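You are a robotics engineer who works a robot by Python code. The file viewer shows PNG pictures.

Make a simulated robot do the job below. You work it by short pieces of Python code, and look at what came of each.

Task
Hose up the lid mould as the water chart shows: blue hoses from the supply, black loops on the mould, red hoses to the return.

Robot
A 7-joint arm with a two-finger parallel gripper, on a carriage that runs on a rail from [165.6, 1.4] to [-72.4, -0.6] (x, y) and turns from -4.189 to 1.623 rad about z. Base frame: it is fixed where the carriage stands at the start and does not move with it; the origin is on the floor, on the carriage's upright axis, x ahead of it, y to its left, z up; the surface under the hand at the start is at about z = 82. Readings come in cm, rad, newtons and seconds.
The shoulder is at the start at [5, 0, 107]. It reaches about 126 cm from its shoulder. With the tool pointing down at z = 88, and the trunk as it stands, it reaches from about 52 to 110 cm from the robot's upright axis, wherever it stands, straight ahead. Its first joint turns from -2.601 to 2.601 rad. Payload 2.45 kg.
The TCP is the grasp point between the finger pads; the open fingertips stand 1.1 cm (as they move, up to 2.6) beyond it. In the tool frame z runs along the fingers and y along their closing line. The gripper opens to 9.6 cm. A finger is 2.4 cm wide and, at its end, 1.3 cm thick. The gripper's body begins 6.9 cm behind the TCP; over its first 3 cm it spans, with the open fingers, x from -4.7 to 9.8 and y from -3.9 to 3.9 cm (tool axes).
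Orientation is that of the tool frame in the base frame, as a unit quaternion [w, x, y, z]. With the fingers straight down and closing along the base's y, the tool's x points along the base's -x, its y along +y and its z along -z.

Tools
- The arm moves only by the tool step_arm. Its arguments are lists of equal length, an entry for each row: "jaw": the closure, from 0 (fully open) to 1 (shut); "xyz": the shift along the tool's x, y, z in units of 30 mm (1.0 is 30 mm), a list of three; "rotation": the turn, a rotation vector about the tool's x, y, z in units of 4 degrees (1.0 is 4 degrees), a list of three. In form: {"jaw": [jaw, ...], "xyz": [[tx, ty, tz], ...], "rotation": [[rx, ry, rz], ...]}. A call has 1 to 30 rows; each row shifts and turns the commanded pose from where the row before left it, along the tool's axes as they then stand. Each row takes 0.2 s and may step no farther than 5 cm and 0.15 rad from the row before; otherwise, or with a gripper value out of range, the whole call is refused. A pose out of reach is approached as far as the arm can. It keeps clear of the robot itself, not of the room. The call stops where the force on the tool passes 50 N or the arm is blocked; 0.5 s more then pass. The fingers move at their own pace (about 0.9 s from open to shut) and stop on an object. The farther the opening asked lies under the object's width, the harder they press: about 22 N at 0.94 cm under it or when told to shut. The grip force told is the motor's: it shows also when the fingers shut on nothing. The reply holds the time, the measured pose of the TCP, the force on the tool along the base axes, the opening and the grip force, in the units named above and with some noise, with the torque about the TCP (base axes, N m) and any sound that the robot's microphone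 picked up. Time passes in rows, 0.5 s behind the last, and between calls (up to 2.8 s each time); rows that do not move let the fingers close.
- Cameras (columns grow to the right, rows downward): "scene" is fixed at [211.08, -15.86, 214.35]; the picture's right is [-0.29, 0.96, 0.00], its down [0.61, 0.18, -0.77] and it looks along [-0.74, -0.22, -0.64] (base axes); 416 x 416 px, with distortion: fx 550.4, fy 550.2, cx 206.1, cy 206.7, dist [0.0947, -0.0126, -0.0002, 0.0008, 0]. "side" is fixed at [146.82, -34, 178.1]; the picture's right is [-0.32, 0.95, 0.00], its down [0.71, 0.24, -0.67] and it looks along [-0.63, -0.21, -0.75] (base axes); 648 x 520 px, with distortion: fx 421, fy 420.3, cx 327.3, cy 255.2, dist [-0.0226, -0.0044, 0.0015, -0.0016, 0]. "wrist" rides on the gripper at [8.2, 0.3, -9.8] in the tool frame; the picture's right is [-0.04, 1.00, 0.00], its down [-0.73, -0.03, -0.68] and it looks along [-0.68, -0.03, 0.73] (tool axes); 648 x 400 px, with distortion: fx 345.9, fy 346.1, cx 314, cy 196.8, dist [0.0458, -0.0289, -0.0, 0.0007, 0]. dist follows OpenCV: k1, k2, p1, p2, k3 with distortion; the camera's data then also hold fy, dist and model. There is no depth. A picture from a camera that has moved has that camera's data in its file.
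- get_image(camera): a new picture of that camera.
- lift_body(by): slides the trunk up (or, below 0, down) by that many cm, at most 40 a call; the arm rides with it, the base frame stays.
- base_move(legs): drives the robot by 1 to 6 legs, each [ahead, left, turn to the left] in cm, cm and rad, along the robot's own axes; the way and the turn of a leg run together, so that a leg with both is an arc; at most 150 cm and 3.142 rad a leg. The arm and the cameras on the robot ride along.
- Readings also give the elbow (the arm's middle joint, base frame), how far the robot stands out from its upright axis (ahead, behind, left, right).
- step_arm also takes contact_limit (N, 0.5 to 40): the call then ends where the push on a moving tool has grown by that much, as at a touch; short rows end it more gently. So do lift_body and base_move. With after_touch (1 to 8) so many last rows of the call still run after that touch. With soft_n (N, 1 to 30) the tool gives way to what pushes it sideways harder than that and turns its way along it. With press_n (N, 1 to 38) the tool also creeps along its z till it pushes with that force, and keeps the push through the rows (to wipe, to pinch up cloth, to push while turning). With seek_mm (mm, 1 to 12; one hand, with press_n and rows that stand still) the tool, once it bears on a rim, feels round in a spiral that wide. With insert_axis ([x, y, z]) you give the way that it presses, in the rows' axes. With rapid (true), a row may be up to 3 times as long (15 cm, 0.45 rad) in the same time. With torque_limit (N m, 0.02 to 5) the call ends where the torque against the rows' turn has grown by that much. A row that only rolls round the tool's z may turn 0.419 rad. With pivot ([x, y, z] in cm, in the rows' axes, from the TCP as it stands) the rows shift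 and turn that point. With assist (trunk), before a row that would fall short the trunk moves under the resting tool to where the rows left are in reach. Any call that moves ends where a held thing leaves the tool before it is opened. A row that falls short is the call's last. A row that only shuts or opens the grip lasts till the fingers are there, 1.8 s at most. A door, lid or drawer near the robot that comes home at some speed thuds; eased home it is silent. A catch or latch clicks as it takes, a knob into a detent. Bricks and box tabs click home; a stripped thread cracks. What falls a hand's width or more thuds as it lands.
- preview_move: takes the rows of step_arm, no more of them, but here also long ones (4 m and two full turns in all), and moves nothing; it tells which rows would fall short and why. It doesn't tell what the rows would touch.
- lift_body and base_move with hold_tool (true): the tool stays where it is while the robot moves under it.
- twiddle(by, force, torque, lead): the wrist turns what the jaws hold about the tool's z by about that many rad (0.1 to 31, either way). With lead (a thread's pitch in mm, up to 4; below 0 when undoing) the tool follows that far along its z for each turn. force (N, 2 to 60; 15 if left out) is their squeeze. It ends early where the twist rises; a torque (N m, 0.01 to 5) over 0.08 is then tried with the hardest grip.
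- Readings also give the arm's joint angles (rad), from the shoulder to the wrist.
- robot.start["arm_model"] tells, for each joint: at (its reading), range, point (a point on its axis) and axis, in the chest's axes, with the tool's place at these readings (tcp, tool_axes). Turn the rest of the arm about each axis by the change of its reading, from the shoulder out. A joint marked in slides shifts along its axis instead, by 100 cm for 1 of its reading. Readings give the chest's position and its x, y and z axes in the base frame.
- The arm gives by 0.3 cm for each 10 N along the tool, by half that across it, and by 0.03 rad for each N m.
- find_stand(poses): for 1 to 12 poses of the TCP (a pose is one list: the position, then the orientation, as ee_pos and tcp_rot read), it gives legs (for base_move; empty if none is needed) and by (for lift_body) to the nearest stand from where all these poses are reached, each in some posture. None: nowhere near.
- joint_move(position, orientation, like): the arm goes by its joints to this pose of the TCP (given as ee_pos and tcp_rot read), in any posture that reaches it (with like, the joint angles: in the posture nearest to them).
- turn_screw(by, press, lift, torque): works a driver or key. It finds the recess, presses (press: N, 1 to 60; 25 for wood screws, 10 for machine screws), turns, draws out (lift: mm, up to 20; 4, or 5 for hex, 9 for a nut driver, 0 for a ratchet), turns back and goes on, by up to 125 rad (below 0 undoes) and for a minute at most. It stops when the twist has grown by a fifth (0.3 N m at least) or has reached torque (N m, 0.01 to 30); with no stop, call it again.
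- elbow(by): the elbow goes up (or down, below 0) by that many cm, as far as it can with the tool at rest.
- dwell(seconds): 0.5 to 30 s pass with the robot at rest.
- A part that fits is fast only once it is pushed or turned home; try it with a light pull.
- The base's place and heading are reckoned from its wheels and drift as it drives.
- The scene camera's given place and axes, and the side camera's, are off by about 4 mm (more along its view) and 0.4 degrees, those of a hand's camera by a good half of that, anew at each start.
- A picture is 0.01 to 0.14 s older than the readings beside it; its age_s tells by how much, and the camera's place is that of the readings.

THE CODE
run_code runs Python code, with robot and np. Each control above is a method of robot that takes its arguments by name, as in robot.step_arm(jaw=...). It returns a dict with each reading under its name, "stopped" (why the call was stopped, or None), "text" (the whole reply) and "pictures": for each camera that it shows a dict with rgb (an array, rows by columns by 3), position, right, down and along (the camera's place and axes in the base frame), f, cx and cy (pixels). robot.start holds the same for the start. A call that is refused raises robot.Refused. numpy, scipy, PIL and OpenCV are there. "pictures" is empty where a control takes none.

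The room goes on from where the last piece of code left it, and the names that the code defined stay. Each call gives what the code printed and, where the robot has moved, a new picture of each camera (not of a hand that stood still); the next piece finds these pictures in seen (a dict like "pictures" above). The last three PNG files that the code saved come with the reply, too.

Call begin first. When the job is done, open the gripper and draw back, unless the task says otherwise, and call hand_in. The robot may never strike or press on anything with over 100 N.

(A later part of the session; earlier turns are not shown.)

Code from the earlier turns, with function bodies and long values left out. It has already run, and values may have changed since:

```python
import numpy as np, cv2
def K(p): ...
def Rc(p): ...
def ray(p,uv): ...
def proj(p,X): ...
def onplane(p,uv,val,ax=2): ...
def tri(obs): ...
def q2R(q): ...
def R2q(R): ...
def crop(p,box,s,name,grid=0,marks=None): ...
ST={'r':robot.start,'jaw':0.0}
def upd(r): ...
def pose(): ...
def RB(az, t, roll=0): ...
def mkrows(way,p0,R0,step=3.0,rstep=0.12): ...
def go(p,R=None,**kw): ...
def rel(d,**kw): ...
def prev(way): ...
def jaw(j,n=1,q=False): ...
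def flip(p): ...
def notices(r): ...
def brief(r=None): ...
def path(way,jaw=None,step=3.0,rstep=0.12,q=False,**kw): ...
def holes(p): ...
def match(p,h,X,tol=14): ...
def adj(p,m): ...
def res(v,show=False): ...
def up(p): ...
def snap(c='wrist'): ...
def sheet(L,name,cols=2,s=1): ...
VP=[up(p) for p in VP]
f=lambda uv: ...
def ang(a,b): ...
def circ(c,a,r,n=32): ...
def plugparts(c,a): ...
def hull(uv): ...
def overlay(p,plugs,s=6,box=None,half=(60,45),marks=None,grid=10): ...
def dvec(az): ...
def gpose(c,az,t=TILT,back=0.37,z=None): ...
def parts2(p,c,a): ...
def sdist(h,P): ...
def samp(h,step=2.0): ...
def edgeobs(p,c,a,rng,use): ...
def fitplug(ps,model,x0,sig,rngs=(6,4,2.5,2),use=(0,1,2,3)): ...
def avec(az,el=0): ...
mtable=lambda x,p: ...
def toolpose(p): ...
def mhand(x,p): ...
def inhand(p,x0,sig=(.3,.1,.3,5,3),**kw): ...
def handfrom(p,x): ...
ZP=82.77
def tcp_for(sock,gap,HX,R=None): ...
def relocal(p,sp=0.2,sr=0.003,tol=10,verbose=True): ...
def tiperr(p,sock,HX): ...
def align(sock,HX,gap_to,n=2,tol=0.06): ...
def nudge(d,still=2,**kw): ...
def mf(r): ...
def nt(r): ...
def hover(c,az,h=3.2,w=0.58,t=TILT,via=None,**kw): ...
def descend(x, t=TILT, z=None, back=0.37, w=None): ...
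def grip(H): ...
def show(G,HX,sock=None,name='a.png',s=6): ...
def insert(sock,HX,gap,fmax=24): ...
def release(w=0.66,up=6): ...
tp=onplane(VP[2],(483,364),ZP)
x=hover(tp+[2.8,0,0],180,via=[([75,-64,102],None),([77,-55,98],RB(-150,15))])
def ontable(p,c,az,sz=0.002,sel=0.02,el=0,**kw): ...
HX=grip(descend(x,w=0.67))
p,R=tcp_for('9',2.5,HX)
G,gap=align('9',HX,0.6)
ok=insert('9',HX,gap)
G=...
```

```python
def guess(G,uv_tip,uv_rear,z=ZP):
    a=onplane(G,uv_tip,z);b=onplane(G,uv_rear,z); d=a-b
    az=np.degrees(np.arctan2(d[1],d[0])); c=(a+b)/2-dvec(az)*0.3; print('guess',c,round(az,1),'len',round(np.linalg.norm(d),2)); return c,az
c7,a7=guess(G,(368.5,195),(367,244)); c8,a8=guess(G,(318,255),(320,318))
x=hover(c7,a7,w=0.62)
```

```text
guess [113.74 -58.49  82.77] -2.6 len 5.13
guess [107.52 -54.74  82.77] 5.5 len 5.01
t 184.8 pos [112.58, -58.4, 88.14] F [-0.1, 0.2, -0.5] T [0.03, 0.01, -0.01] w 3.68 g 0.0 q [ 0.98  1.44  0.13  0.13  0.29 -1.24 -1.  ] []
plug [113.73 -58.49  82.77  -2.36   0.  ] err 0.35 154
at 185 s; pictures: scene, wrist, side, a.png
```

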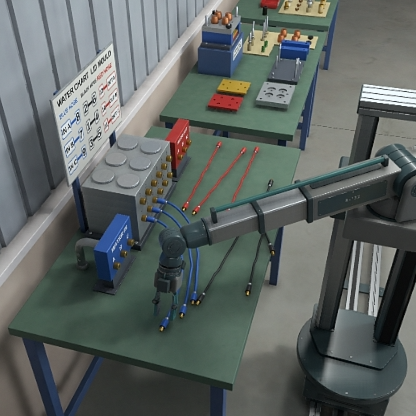

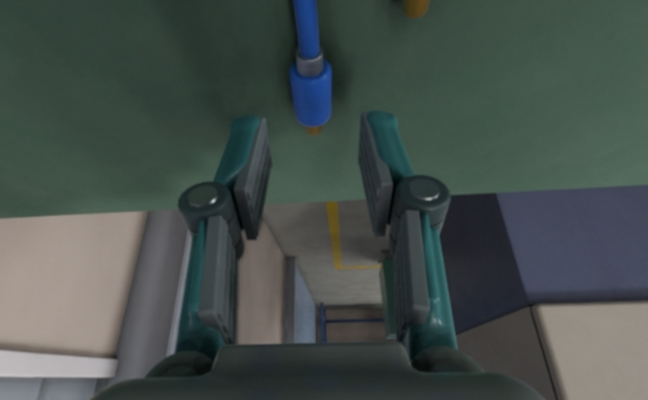

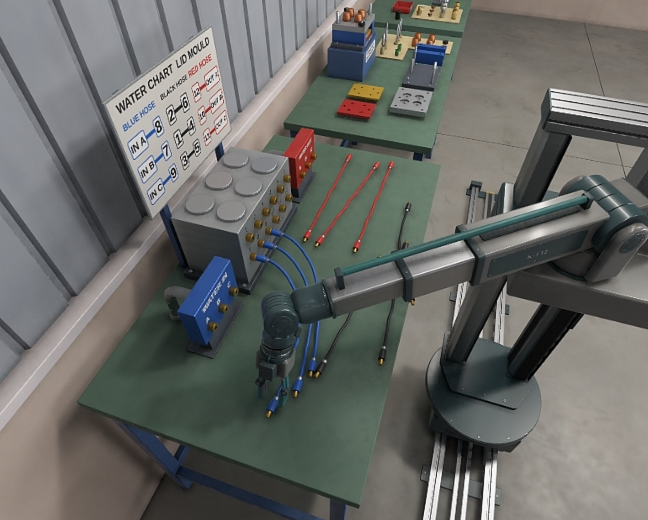

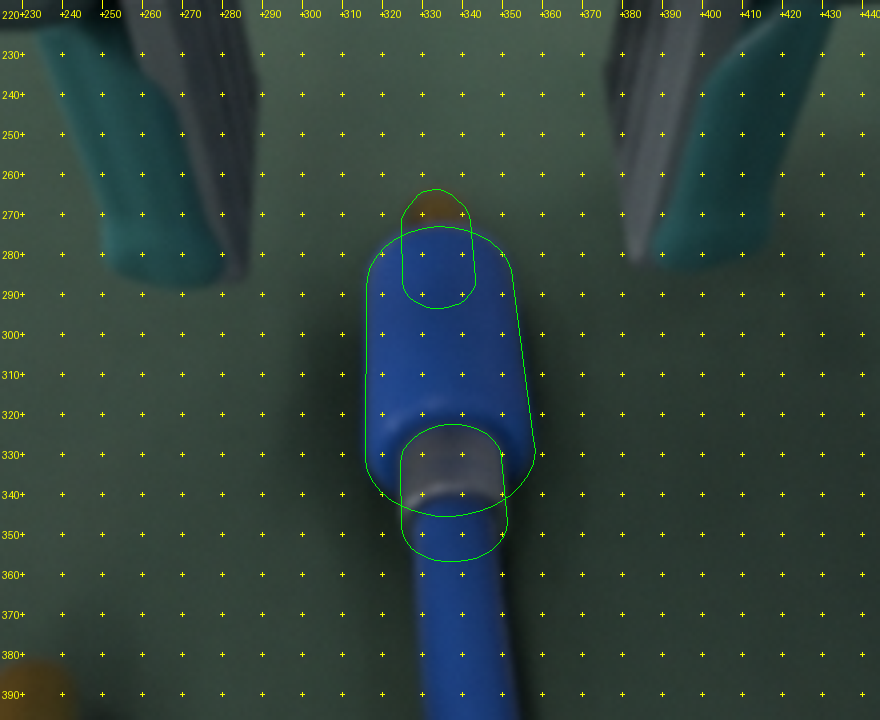

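```python
HX=grip(descend(x))
rel([-1,-1,6],step=1.5,q=True)
p,R=tcp_for('IB',2.5,HX)
path([([108,-65,94],RB(-45,20)),(p,R)],step=2,rstep=0.1)
G,gap=align('IB',HX,0.6); show(G,HX,'IB');
```

```text
t 187.1 pos [112.63, -58.53, 84.88] F [-0.6, -0.6, 1.0] T [0.01, 0.01, -0.01] w 3.68 g 0.1 q [ 0.98  1.4   0.13  0.13  0.3  -1.2  -1.02] []
plug [113.64 -58.45  82.77  -2.15   0.  ] err 0.24 131
H [-0.29  0.22  2.33 20.08 -0.08]
t 187.9 pos [112.62, -58.54, 84.88] F [-0.4, 0.1, -0.3] T [0.0, -0.01, 0.0] w 1.76 g 21.8 q [ 0.98  1.4   0.13  0.13  0.3  -1.2  -1.02] ['mean force: [0.07, -0.14, 0.02]']
t 193.1 pos [98.24, -70.46, 93.78] F [0.2, -0.3, -1.5] T [0.01, 0.01, 0.0] w 1.76 g 21.7 q [ 1.1   1.52  0.13  0.13 -0.17 -1.22  0.5 ] []
holes [('IB', np.float64(0.97))] shift [ 0.06 -0.02  0.05] rot [-0.01  0.01  0.  ] res 0.01
gap 2.22 lateral [ 0.07  0.   -0.1 ] axis [-0.   -0.   -0.01]
gap 0.62 lateral [-0.07 -0.    0.03] axis [-0. -0. -0.]
gap 0.67 lateral [ 0.02  0.   -0.08] axis [-0.    0.   -0.01]
at 196 s; pictures: scene, wrist, side, a.png
```

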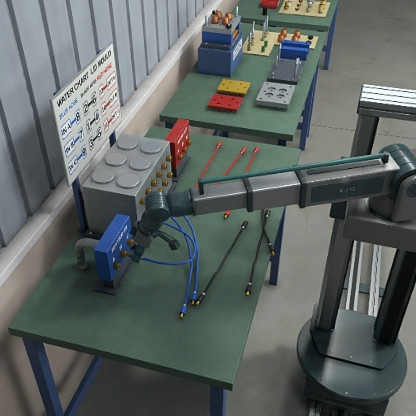

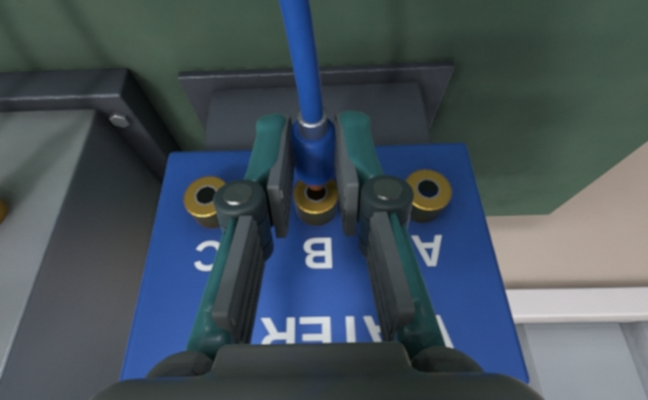

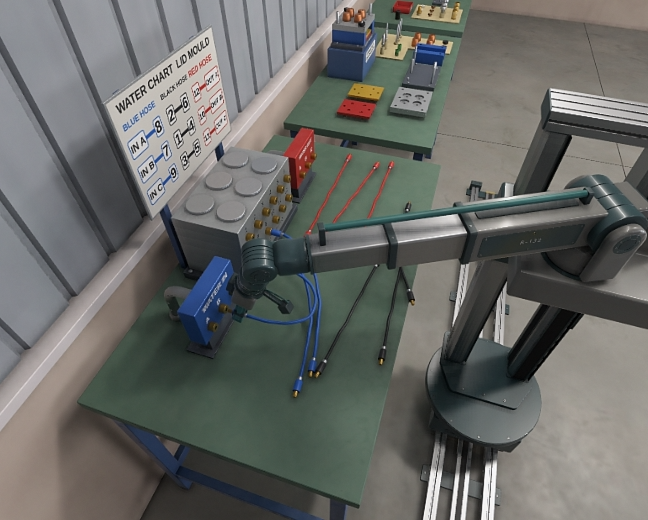

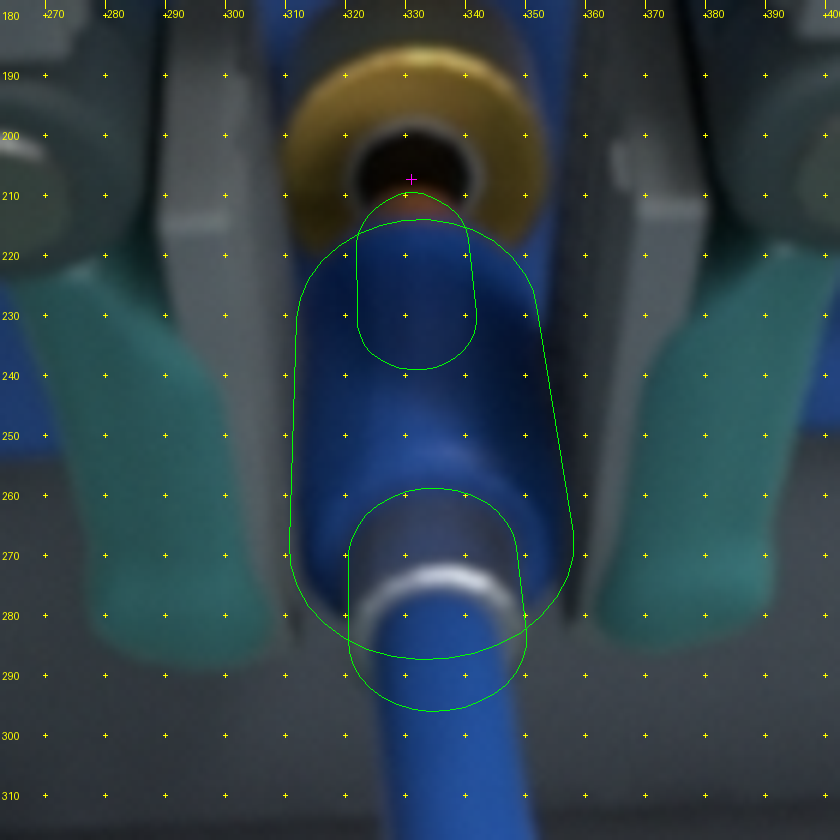

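```python
nudge([0,0,0.04])
ok=insert('IB',HX,gap); print(ok)
if ok:
    release()
    path([([100,-66,103],None),([104,-56,99],RB(5,-10))],jaw=0.0)
    G=snap(); crop(G,(0,0,648,400),2,'a.png',grid=50)
```

```text
['heard: snap']
-0.47:[-0.5, 0.5, 0.1] -0.27:[0.1, 0.3, 0.0] -0.07:[-0.8, 0.1, 0.1] 0.13:[-1.1, 1.9, 2.3] 0.16:[0.4, 2.6, 0.7] 0.31:[0.9, 3.2, 0.6] 0.46:[-1.6, 5.1, -1.2] 0.61:[-2.0, 6.1, 0.2] 0.76:[0.3, 4.5, 0.2] 0.96:[0.1, 6.9, 0.4] 1.16:[0.2, 10.0, 0.3] 1.36:[1.0, 12.6, -0.1] 1.56:[-0.7, 16.3, -0.4] 1.76:[0.4, 12.5, -0.5]
gap -1.32 lateral [-0.   -0.    0.09] axis [ 0. -0.  0.]
pull 5.9 []
True
t 217.7 pos [98.11, -71.91, 99.51] F [-0.2, 0.4, 0.0] T [-0.03, -0.01, -0.04] w 3.26 g 0.0 q [ 1.11  1.6   0.13  0.13 -0.16 -1.29  0.48] []
t 221.7 pos [104.09, -55.98, 99.17] F [0.0, 0.1, 0.2] T [0.0, -0.01, 0.01] w 9.62 g 0.0 q [ 0.93  1.61  0.12  0.12 -0.15 -1.7  -1.03] []
at 222 s; pictures: scene, wrist, side, a.png
```

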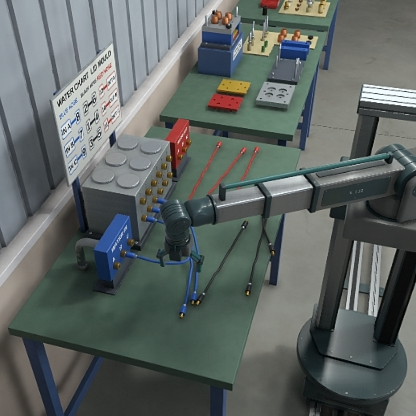

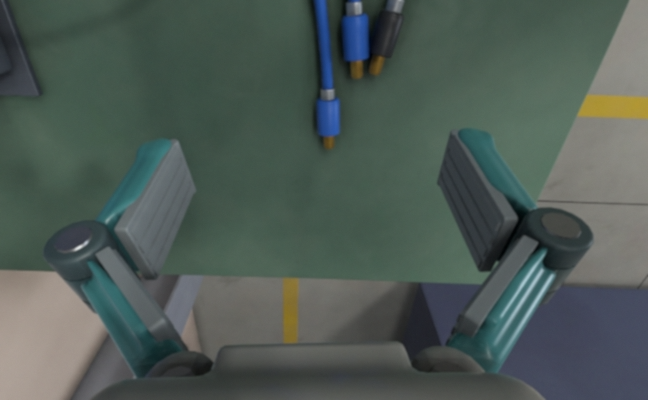

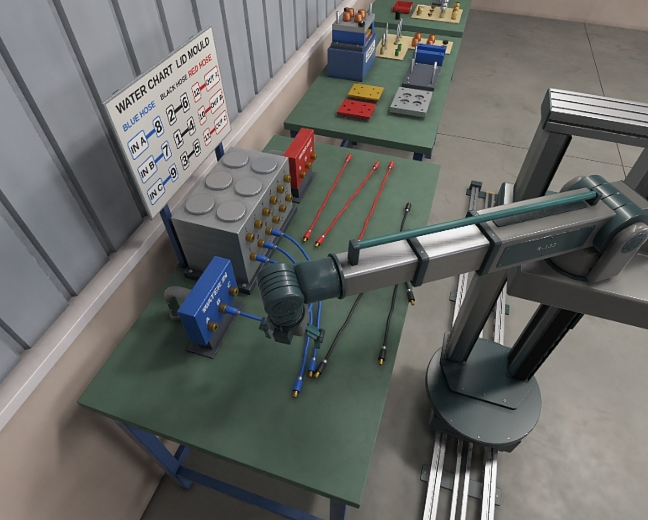

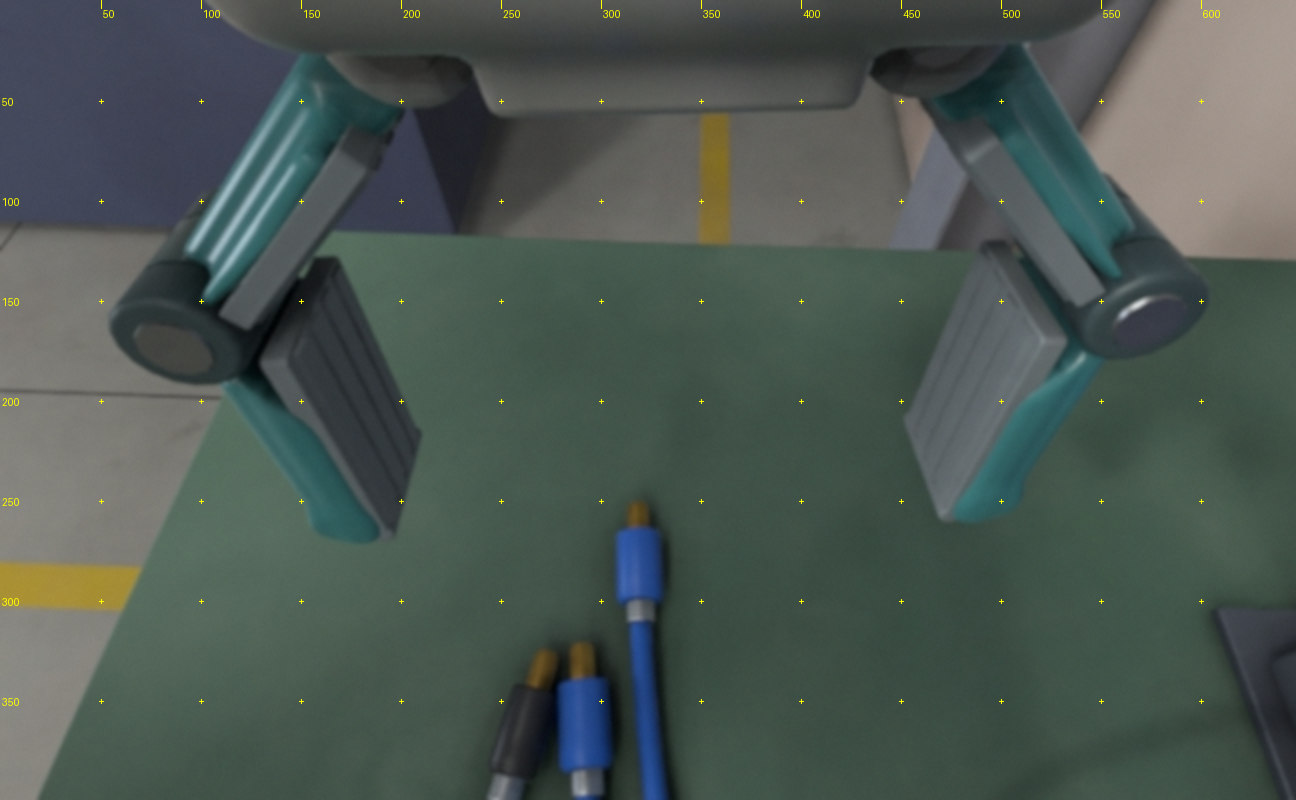

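```python
c8,a8=guess(G,(319,251),(320.5,311))
x=hover(c8,a8,w=0.64)
```

```text
guess [107.52 -54.84  82.77] 5.3 len 5.05
t 224.1 pos [106.37, -54.87, 88.02] F [1.0, 0.8, 0.5] T [-0.01, -0.02, -0.01] w 3.47 g 0.0 q [ 1.04  1.43  0.1   0.1   0.33 -1.3  -1.2 ] []
plug [107.61 -54.67  82.77   5.56   0.  ] err 0.39 151
at 224 s; pictures: scene, wrist, side, a.png
```

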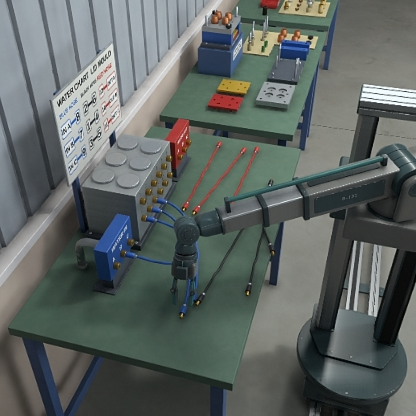

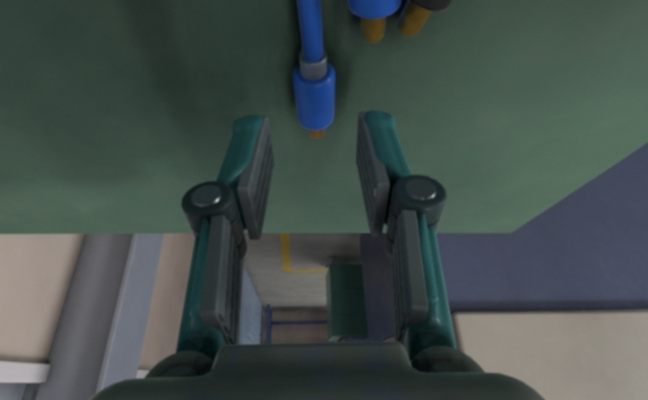

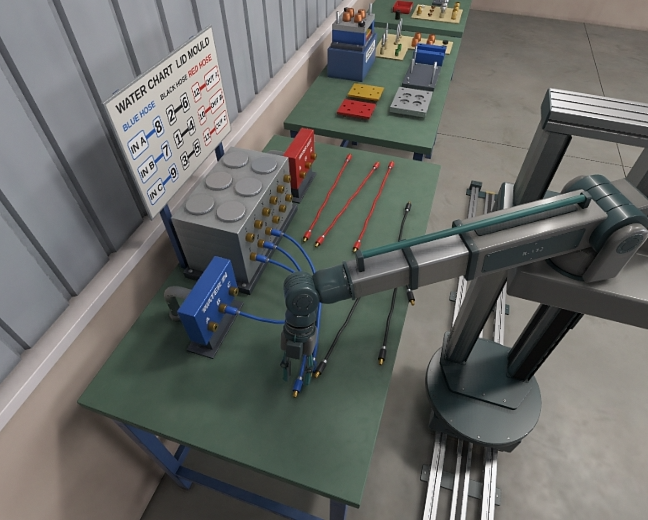

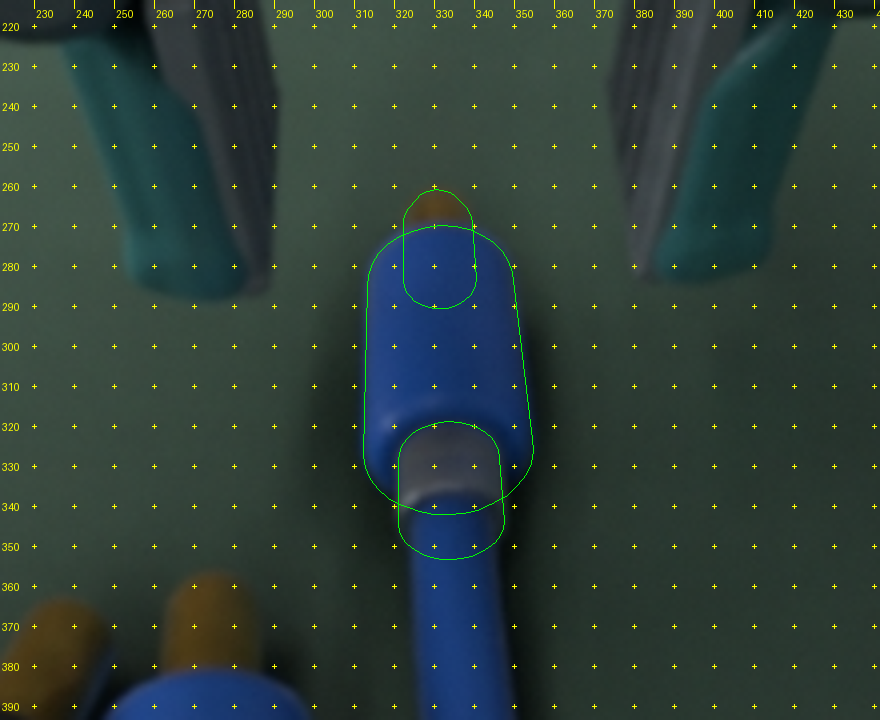

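```python
HX=grip(descend(x))
rel([-1.5,1,7],step=1.5)
p,R=tcp_for('IA',2.5,HX)
path([([103.5,-54,100],RB(-5,20)),([105,-63,100],RB(-50,20)),(p+[0,0.5,3],R),(p,R)],step=2,rstep=0.1)
G,gap=align('IA',HX,0.6); show(G,HX,'IA');
```

```text
t 226.2 pos [106.43, -54.68, 84.94] F [-0.1, -1.0, 0.3] T [-0.02, 0.04, 0.04] w 3.47 g 0.1 q [ 1.03  1.38  0.1   0.1   0.33 -1.24 -1.21] []
plug [107.53 -54.72  82.77   5.66   0.  ] err 0.29 128
H [-0.3  -0.09  2.49 19.68  0.07]
t 227.0 pos [106.43, -54.68, 84.94] F [0.4, 0.2, 0.4] T [0.01, 0.03, 0.0] w 1.81 g 22.0 q [ 1.03  1.38  0.1   0.1   0.33 -1.24 -1.21] ['mean force: [-0.58, -0.3, -0.1]']
t 228.5 pos [104.91, -53.86, 92.04] F [0.7, -0.2, -0.8] T [-0.01, 0.01, -0.01] w 1.76 g 21.5 q [ 1.04  1.49  0.09  0.09  0.32 -1.35 -1.19] []
t 233.3 pos [103.66, -69.75, 93.9] F [-0.3, -0.3, -0.8] T [-0.03, 0.02, 0.04] w 1.81 g 22.0 q [ 1.03  1.52  0.14  0.14 -0.18 -1.23  0.57] []
holes [('IA', np.float64(0.96)), ('IC', np.float64(0.97))] shift [ 0.   -0.05 -0.03] rot [ 0.    0.01 -0.05] res 0.04
gap 2.76 lateral [-0.03 -0.   -0.17] axis [-0. -0. -0.]
gap 0.52 lateral [-0.07 -0.    0.08] axis [-0. -0.  0.]
gap 0.63 lateral [-0.02 -0.    0.05] axis [-0.  0.  0.]
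at 236 s; pictures: scene, wrist, side, a.png
```

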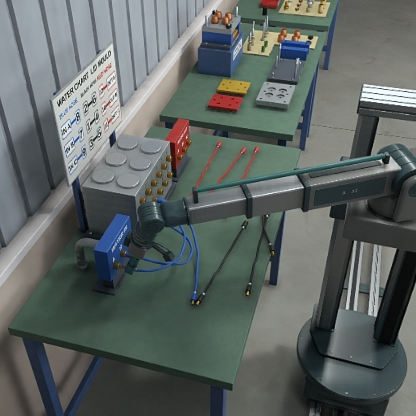

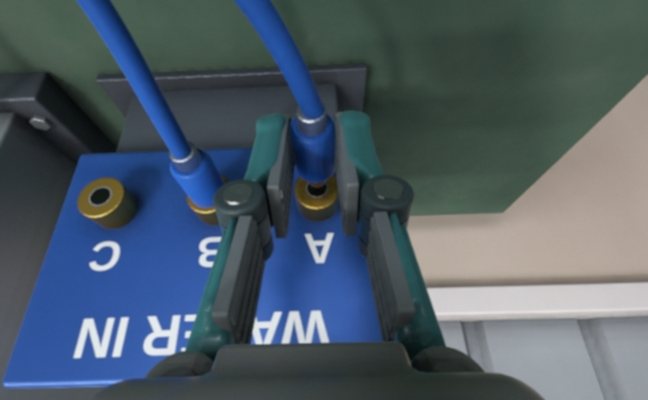

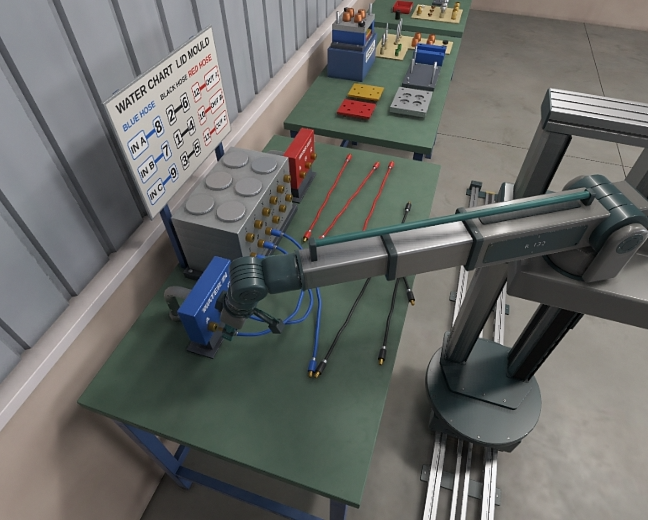

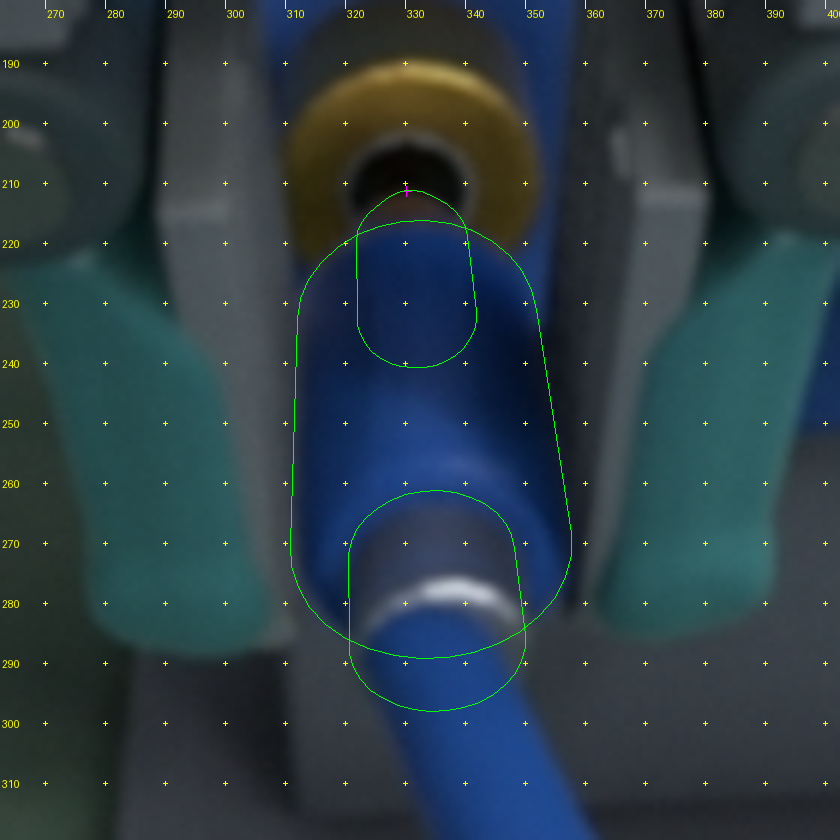

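```python
ok=insert('IA',HX,gap); print(ok)
if ok:
    release()
    path([([104,-66,103],None),([98,-52,97],RB(5,-5))],jaw=0.0)
    G=snap(); crop(G,(0,0,648,400),2,'a.png',grid=50)
```

```text
['heard: snap']
-0.43:[0.1, -0.0, -0.0] -0.23:[0.2, 0.1, 0.0] -0.03:[0.1, -0.5, -0.5] 0.17:[0.2, -0.2, -0.1] 0.37:[-1.5, 1.3, -0.1] 0.52:[-1.9, 3.0, -0.2] 0.67:[-0.7, 3.9, -0.5] 0.87:[-0.5, 4.1, -0.6] 1.07:[-0.5, 4.9, -0.6] 1.27:[-0.9, 7.8, 1.6] 1.47:[-1.1, 9.2, -0.0] 1.67:[-0.7, 12.9, -1.2] 1.87:[-0.9, 15.3, -1.4] 2.07:[1.0, 12.4, -0.0]
gap -1.49 lateral [0.02 0.   0.05] axis [-0.    0.    0.01]
pull 6.4 []
True
t 257.0 pos [103.46, -72.11, 99.56] F [-0.5, -0.2, 0.1] T [-0.01, -0.04, 0.03] w 3.29 g 0.0 q [ 1.05  1.6   0.15  0.15 -0.17 -1.31  0.54] []
t 261.2 pos [98.04, -52.01, 96.97] F [-0.1, 0.3, 0.4] T [0.0, 0.03, 0.01] w 9.61 g 0.1 q [ 0.99  1.58  0.08  0.08 -0.08 -1.62 -1.09] []
at 261 s; pictures: scene, wrist, side, a.png
```

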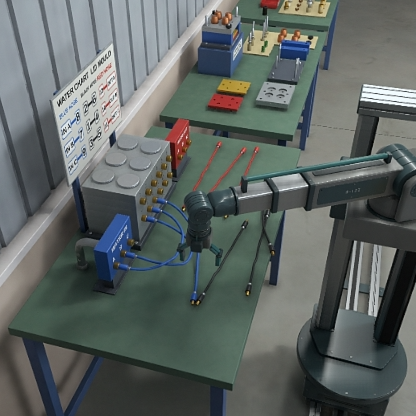

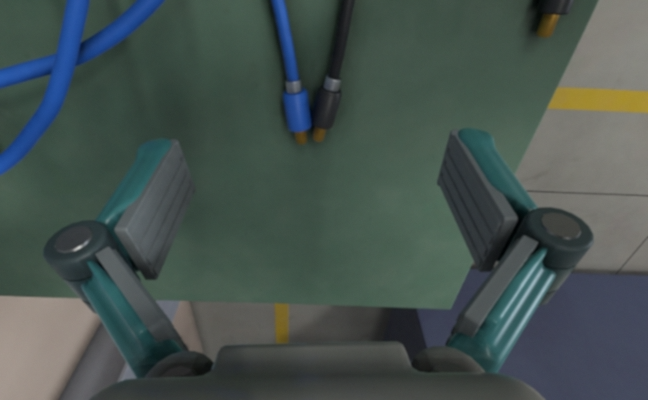

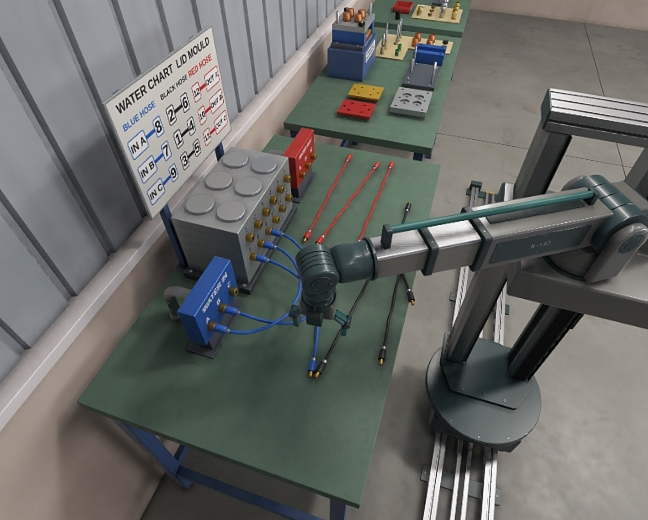

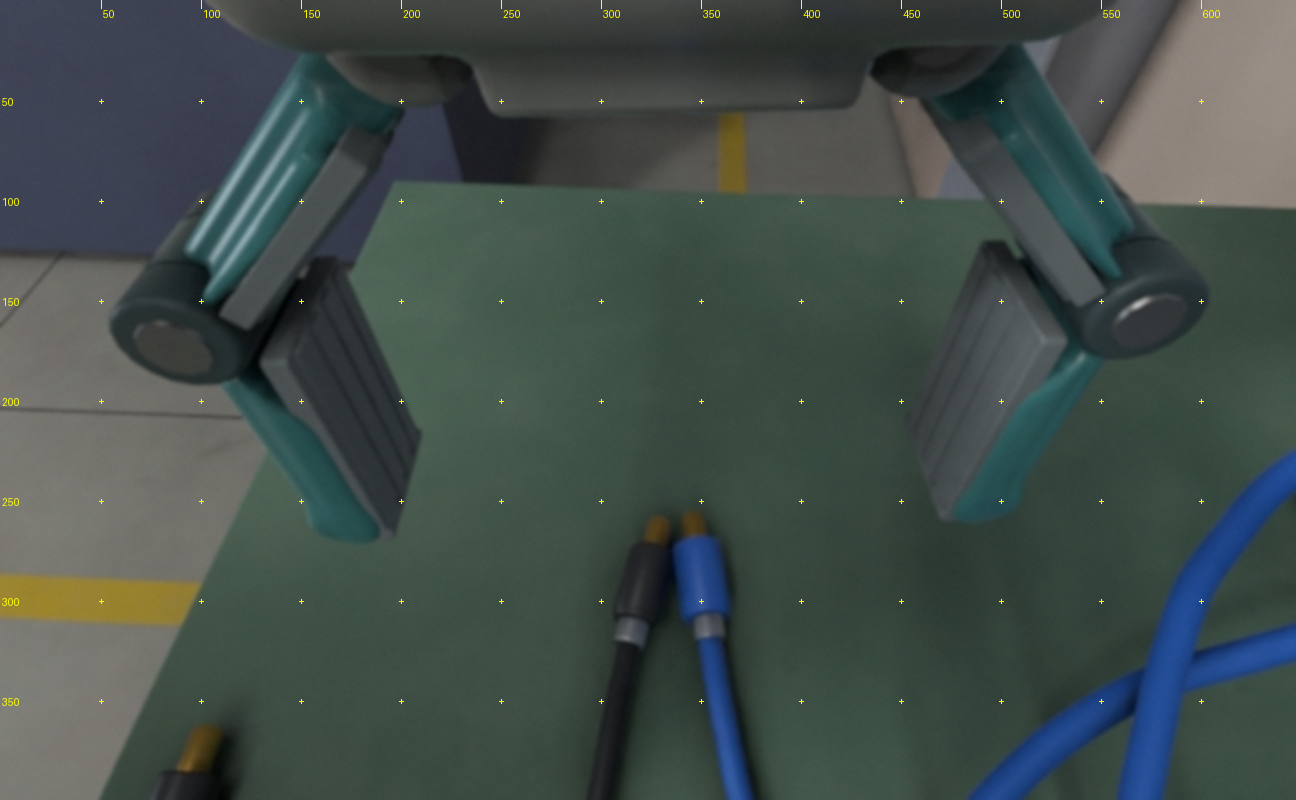

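```python
c9,a9=guess(G,(346,256),(355,319)); cb,ab=guess(G,(328.5,258),(314,323))
hb=onplane(G,(361,355),82.5); hk=onplane(G,(305,365),82.5); print(hb,hk,np.linalg.norm(hb-hk))
p,R=gpose(hb,a9,t=10,back=0,z=84.85)
path([(p+[0,0,4],R)],jaw=0.76)
G=snap(); crop(G,(160,150,500,400),3,'a.png',grid=50,marks=proj(G,[hb,hk]))
```

```text
guess [101.65 -53.29  82.77] 9.1 len 5.01
guess [101.3  -51.08  82.77] -7.7 len 5.17
[ 97.2  -54.09  82.5 ] [ 96.38 -50.41  82.5 ] 3.7624650777925646
t 262.3 pos [96.95, -54.08, 89.09] F [0.6, -0.3, 0.5] T [-0.02, -0.03, -0.02] w 2.23 g 0.1 q [ 1.11  1.45  0.08  0.08  0.17 -1.4  -1.28] []
at 262 s; pictures: scene, wrist, side, a.png
```

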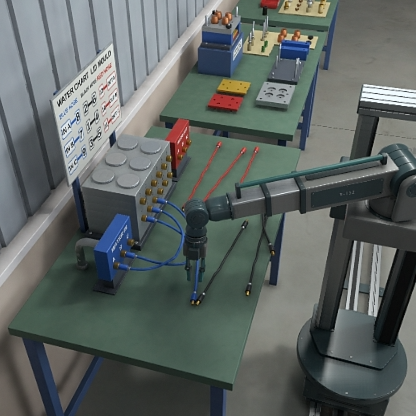

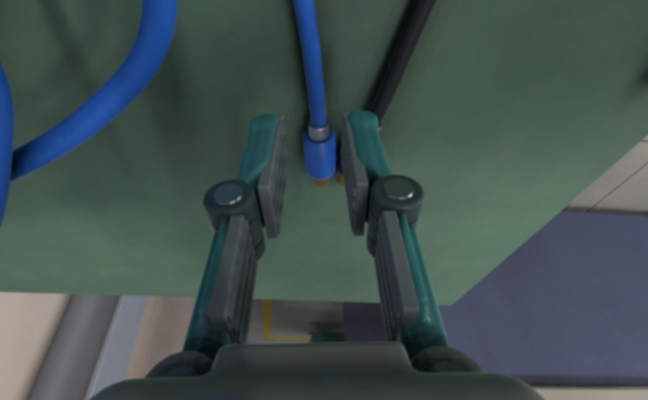

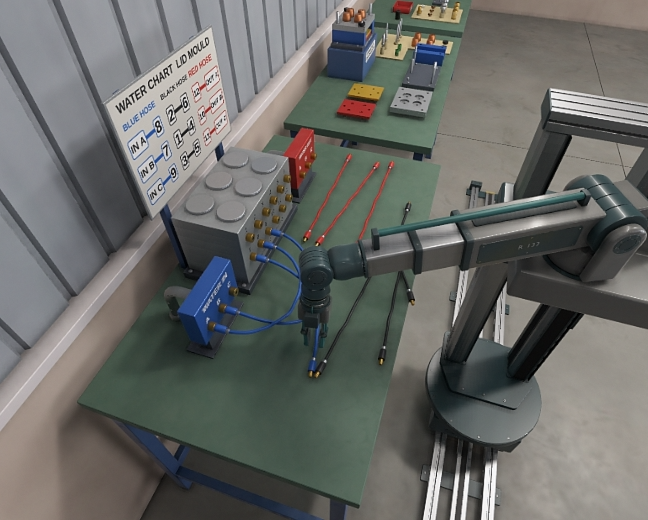

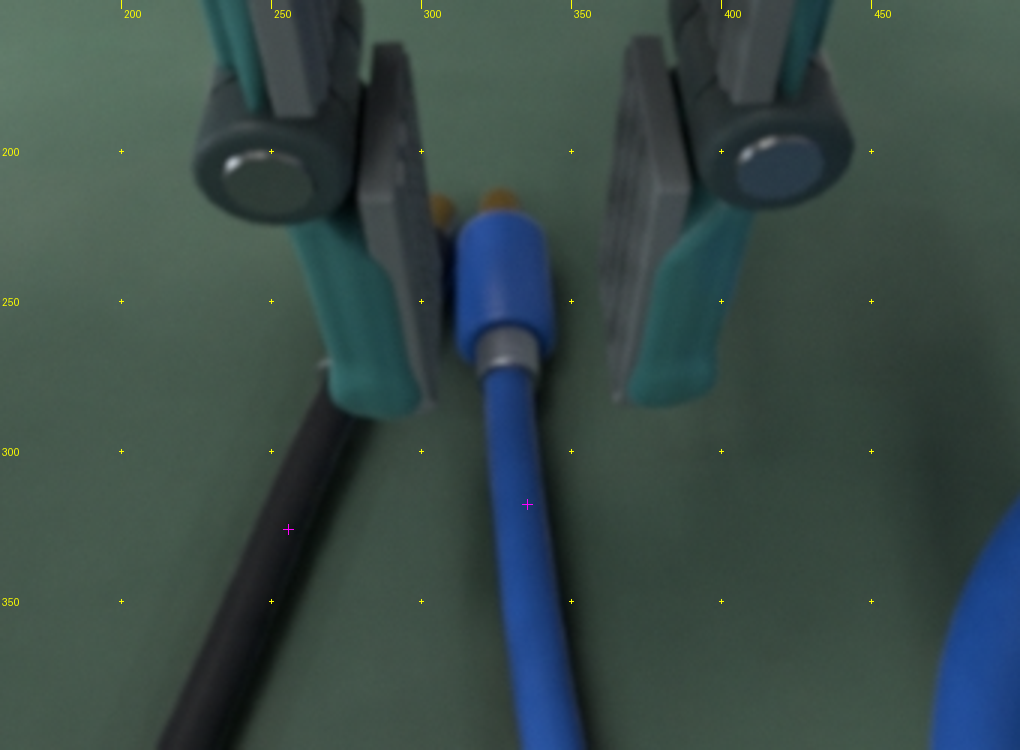

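```python
r=rel([0,0,84.95-pose()[0][2]],step=0.6,contact_limit=4)
if not r['stopped']:
    jaw(0.55,q=True)
    rel(dvec(a9+90)*1.4,step=0.4,contact_limit=5)
    rel(-dvec(a9+90)*0.8,step=0.4,q=True)
rel([0,0,4],step=1.5,q=True)
x=hover(c9,a9,w=0.64)
```

```text
t 264.3 pos [96.9, -54.25, 84.93] F [0.0, -0.1, -0.4] T [-0.01, 0.01, 0.0] w 2.23 g 0.1 q [ 1.11  1.39  0.08  0.09  0.17 -1.34 -1.29] []
t 266.4 pos [96.45, -52.72, 84.96] F [-0.5, -0.2, 0.9] T [0.0, -0.06, -0.01] w 4.35 g 0.2 q [ 1.1   1.38  0.08  0.08  0.17 -1.33 -1.29] []
t 270.0 pos [100.45, -53.32, 88.13] F [-0.7, -0.7, -0.5] T [0.01, -0.01, -0.03] w 3.42 g 0.1 q [ 1.11  1.42  0.08  0.08  0.35 -1.33 -1.34] []
plug [101.36 -53.2   82.77   9.52   0.  ] err 0.26 152
at 270 s; pictures: scene, wrist, side, a.png
```

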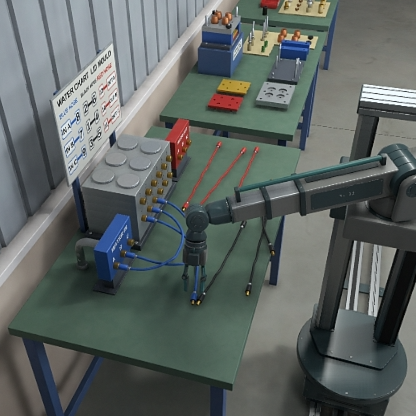

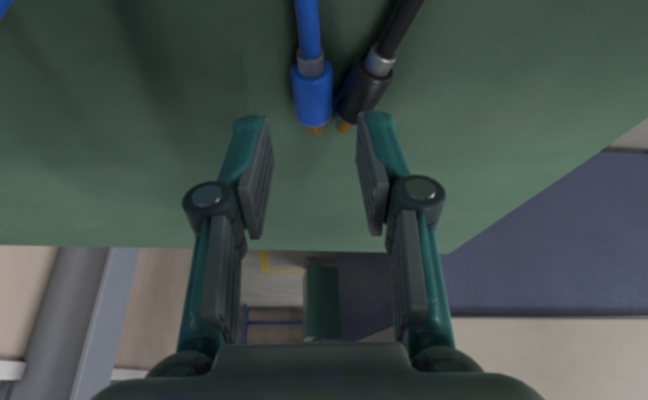

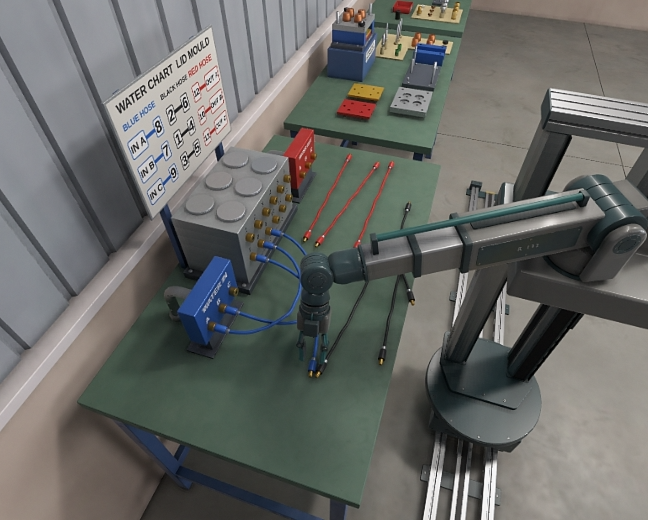

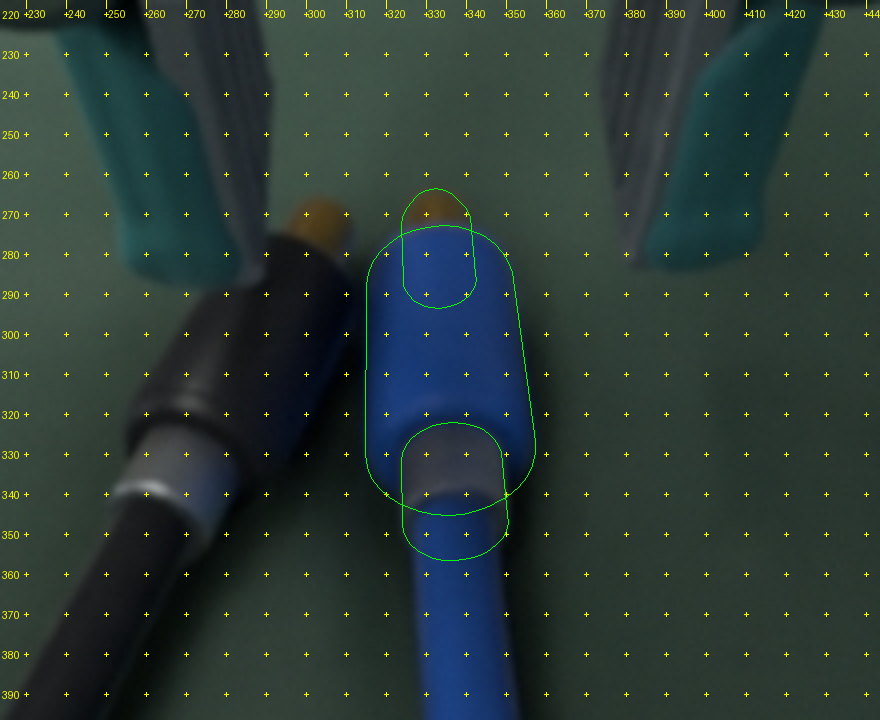

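```python
x9=x.copy(); d=dvec(x9[3]); n=dvec(x9[3]+90)
t0,R0=toolpose(ST['G']); off=pose()[0]-t0
p,R=gpose(x9[:3],x9[3]); p[:2]+=off[:2]
go(p-d*4.5+[0,0,3.2],R,jaw=0.76,step=1.5,q=True)
r=rel([0,0,-3.2+0.0],step=0.6,contact_limit=4)
if not r['stopped']:
    jaw(0.58,q=True)
    rel(n*0.8,step=0.4,contact_limit=5,q=True)
    rel(d*4.5,step=0.4,contact_limit=5)
    rel(-n*0.7,step=0.4,q=True)
G=snap(); ST['G']=G
x2=ontable(G,x9[:3],x9[3]); H=handfrom(G,x2); print('H',H)
overlay(G,[mtable(x2,0)],s=4,half=(130,90)).save('a.png')
```

```text
t 272.9 pos [96.19, -54.13, 85.2] F [-0.4, 0.2, 0.2] T [-0.01, 0.0, -0.01] w 2.21 g 0.1 q [ 1.18  1.37  0.08  0.08  0.35 -1.31 -1.42] []
t 277.2 pos [100.31, -52.6, 84.94] F [0.5, 0.2, -0.4] T [0.01, 0.0, 0.04] w 4.07 g 0.1 q [ 1.1   1.37  0.08  0.08  0.35 -1.28 -1.35] []
plug [101.54 -53.12  82.77   9.62   0.  ] err 0.27 131
H [-0.22 -0.02  2.57 20.11  0.35]
at 278 s; pictures: scene, wrist, side, a.png
```

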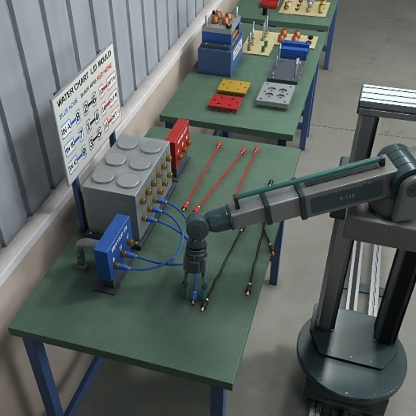

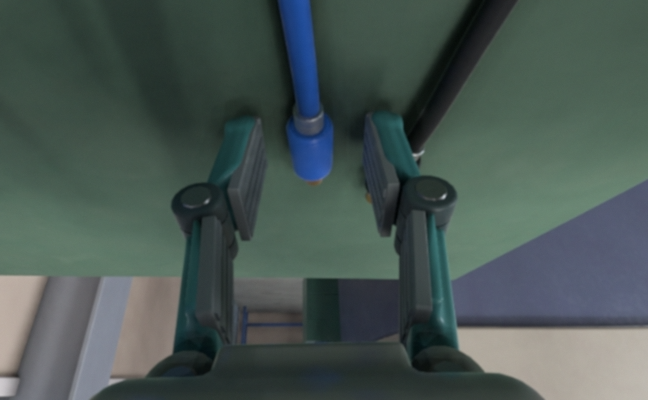

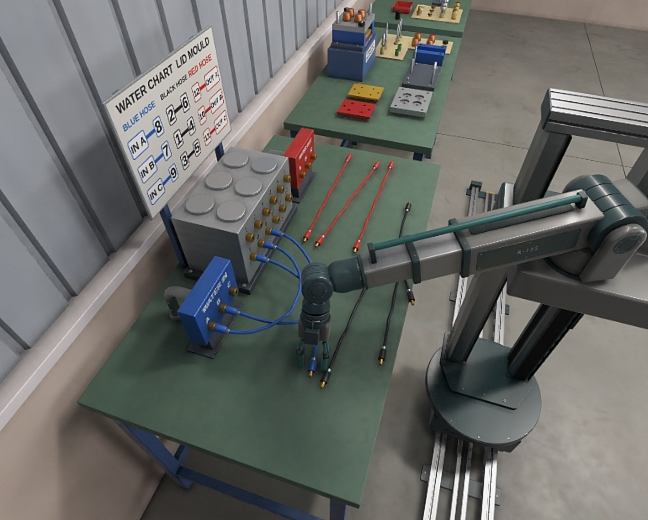

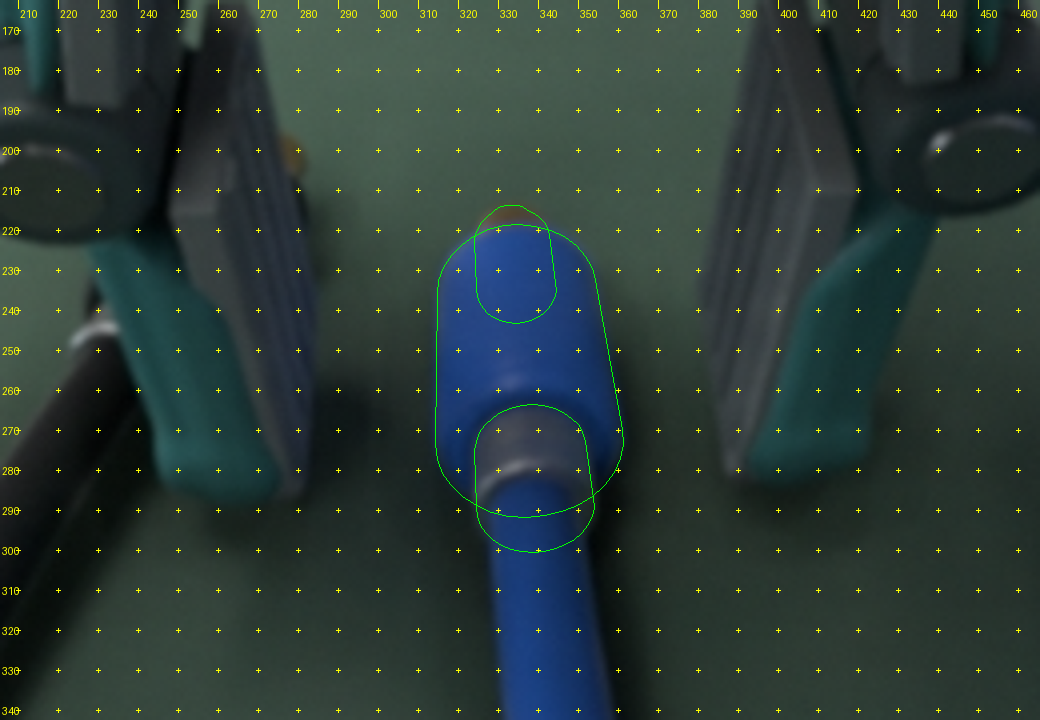

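```python
nudge(np.array([0,0,-0.15])-d*0.1,contact_limit=4); brief()
G=snap(); x2=ontable(G,x9[:3],x9[3]); H=handfrom(G,x2); print('H',H)
HX=grip(H)
rel([-1.5,0.5,7],step=1.5,q=True)
p,R=tcp_for('IC',2.5,HX)
path([([97,-53,102],RB(-5,20)),([97,-63,102],RB(-50,20)),(p+[0,0.5,4],R),(p,R)],step=2,rstep=0.1)
G,gap=align('IC',HX,0.6); show(G,HX,'IC');
```

```text
t 278.8 pos [100.5, -53.28, 84.96] F [1.1, 0.0, 0.2] T [0.0, 0.0, -0.02] w 4.07 g 0.1 q [ 1.11  1.37  0.08  0.08  0.35 -1.28 -1.35] ['mean force: [-0.11, 0.09, 0.03]']
plug [101.65 -53.16  82.77   9.5    0.  ] err 0.26 119
H [-0.38 -0.01  2.54 20.18  0.28]
t 279.8 pos [100.5, -53.28, 84.96] F [-0.7, 0.4, 0.1] T [-0.01, 0.0, 0.01] w 1.75 g 21.9 q [ 1.11  1.37  0.08  0.08  0.35 -1.28 -1.35] ['mean force: [-0.15, -0.08, -0.02]']
t 286.5 pos [92.91, -70.29, 93.9] F [0.3, -0.5, 0.0] T [-0.03, -0.02, 0.02] w 1.82 g 22.3 q [ 1.17  1.52  0.11  0.12 -0.14 -1.2   0.42] []
holes [('1', np.float64(1.03)), ('IC', np.float64(0.96))] shift [ 0.08  0.01 -0.03] rot [-0.01  0.03 -0.08] res 0.04
gap 2.46 lateral [ 0.27  0.   -0.18] axis [ 0.01  0.   -0.  ]
no holes
gap 0.5 lateral [-0.16 -0.    0.11] axis [0.01 0.   0.  ]
no holes
gap 0.73 lateral [ 0.12  0.   -0.05] axis [ 0.01  0.   -0.  ]
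at 289 s; pictures: scene, wrist, side, a.png
```

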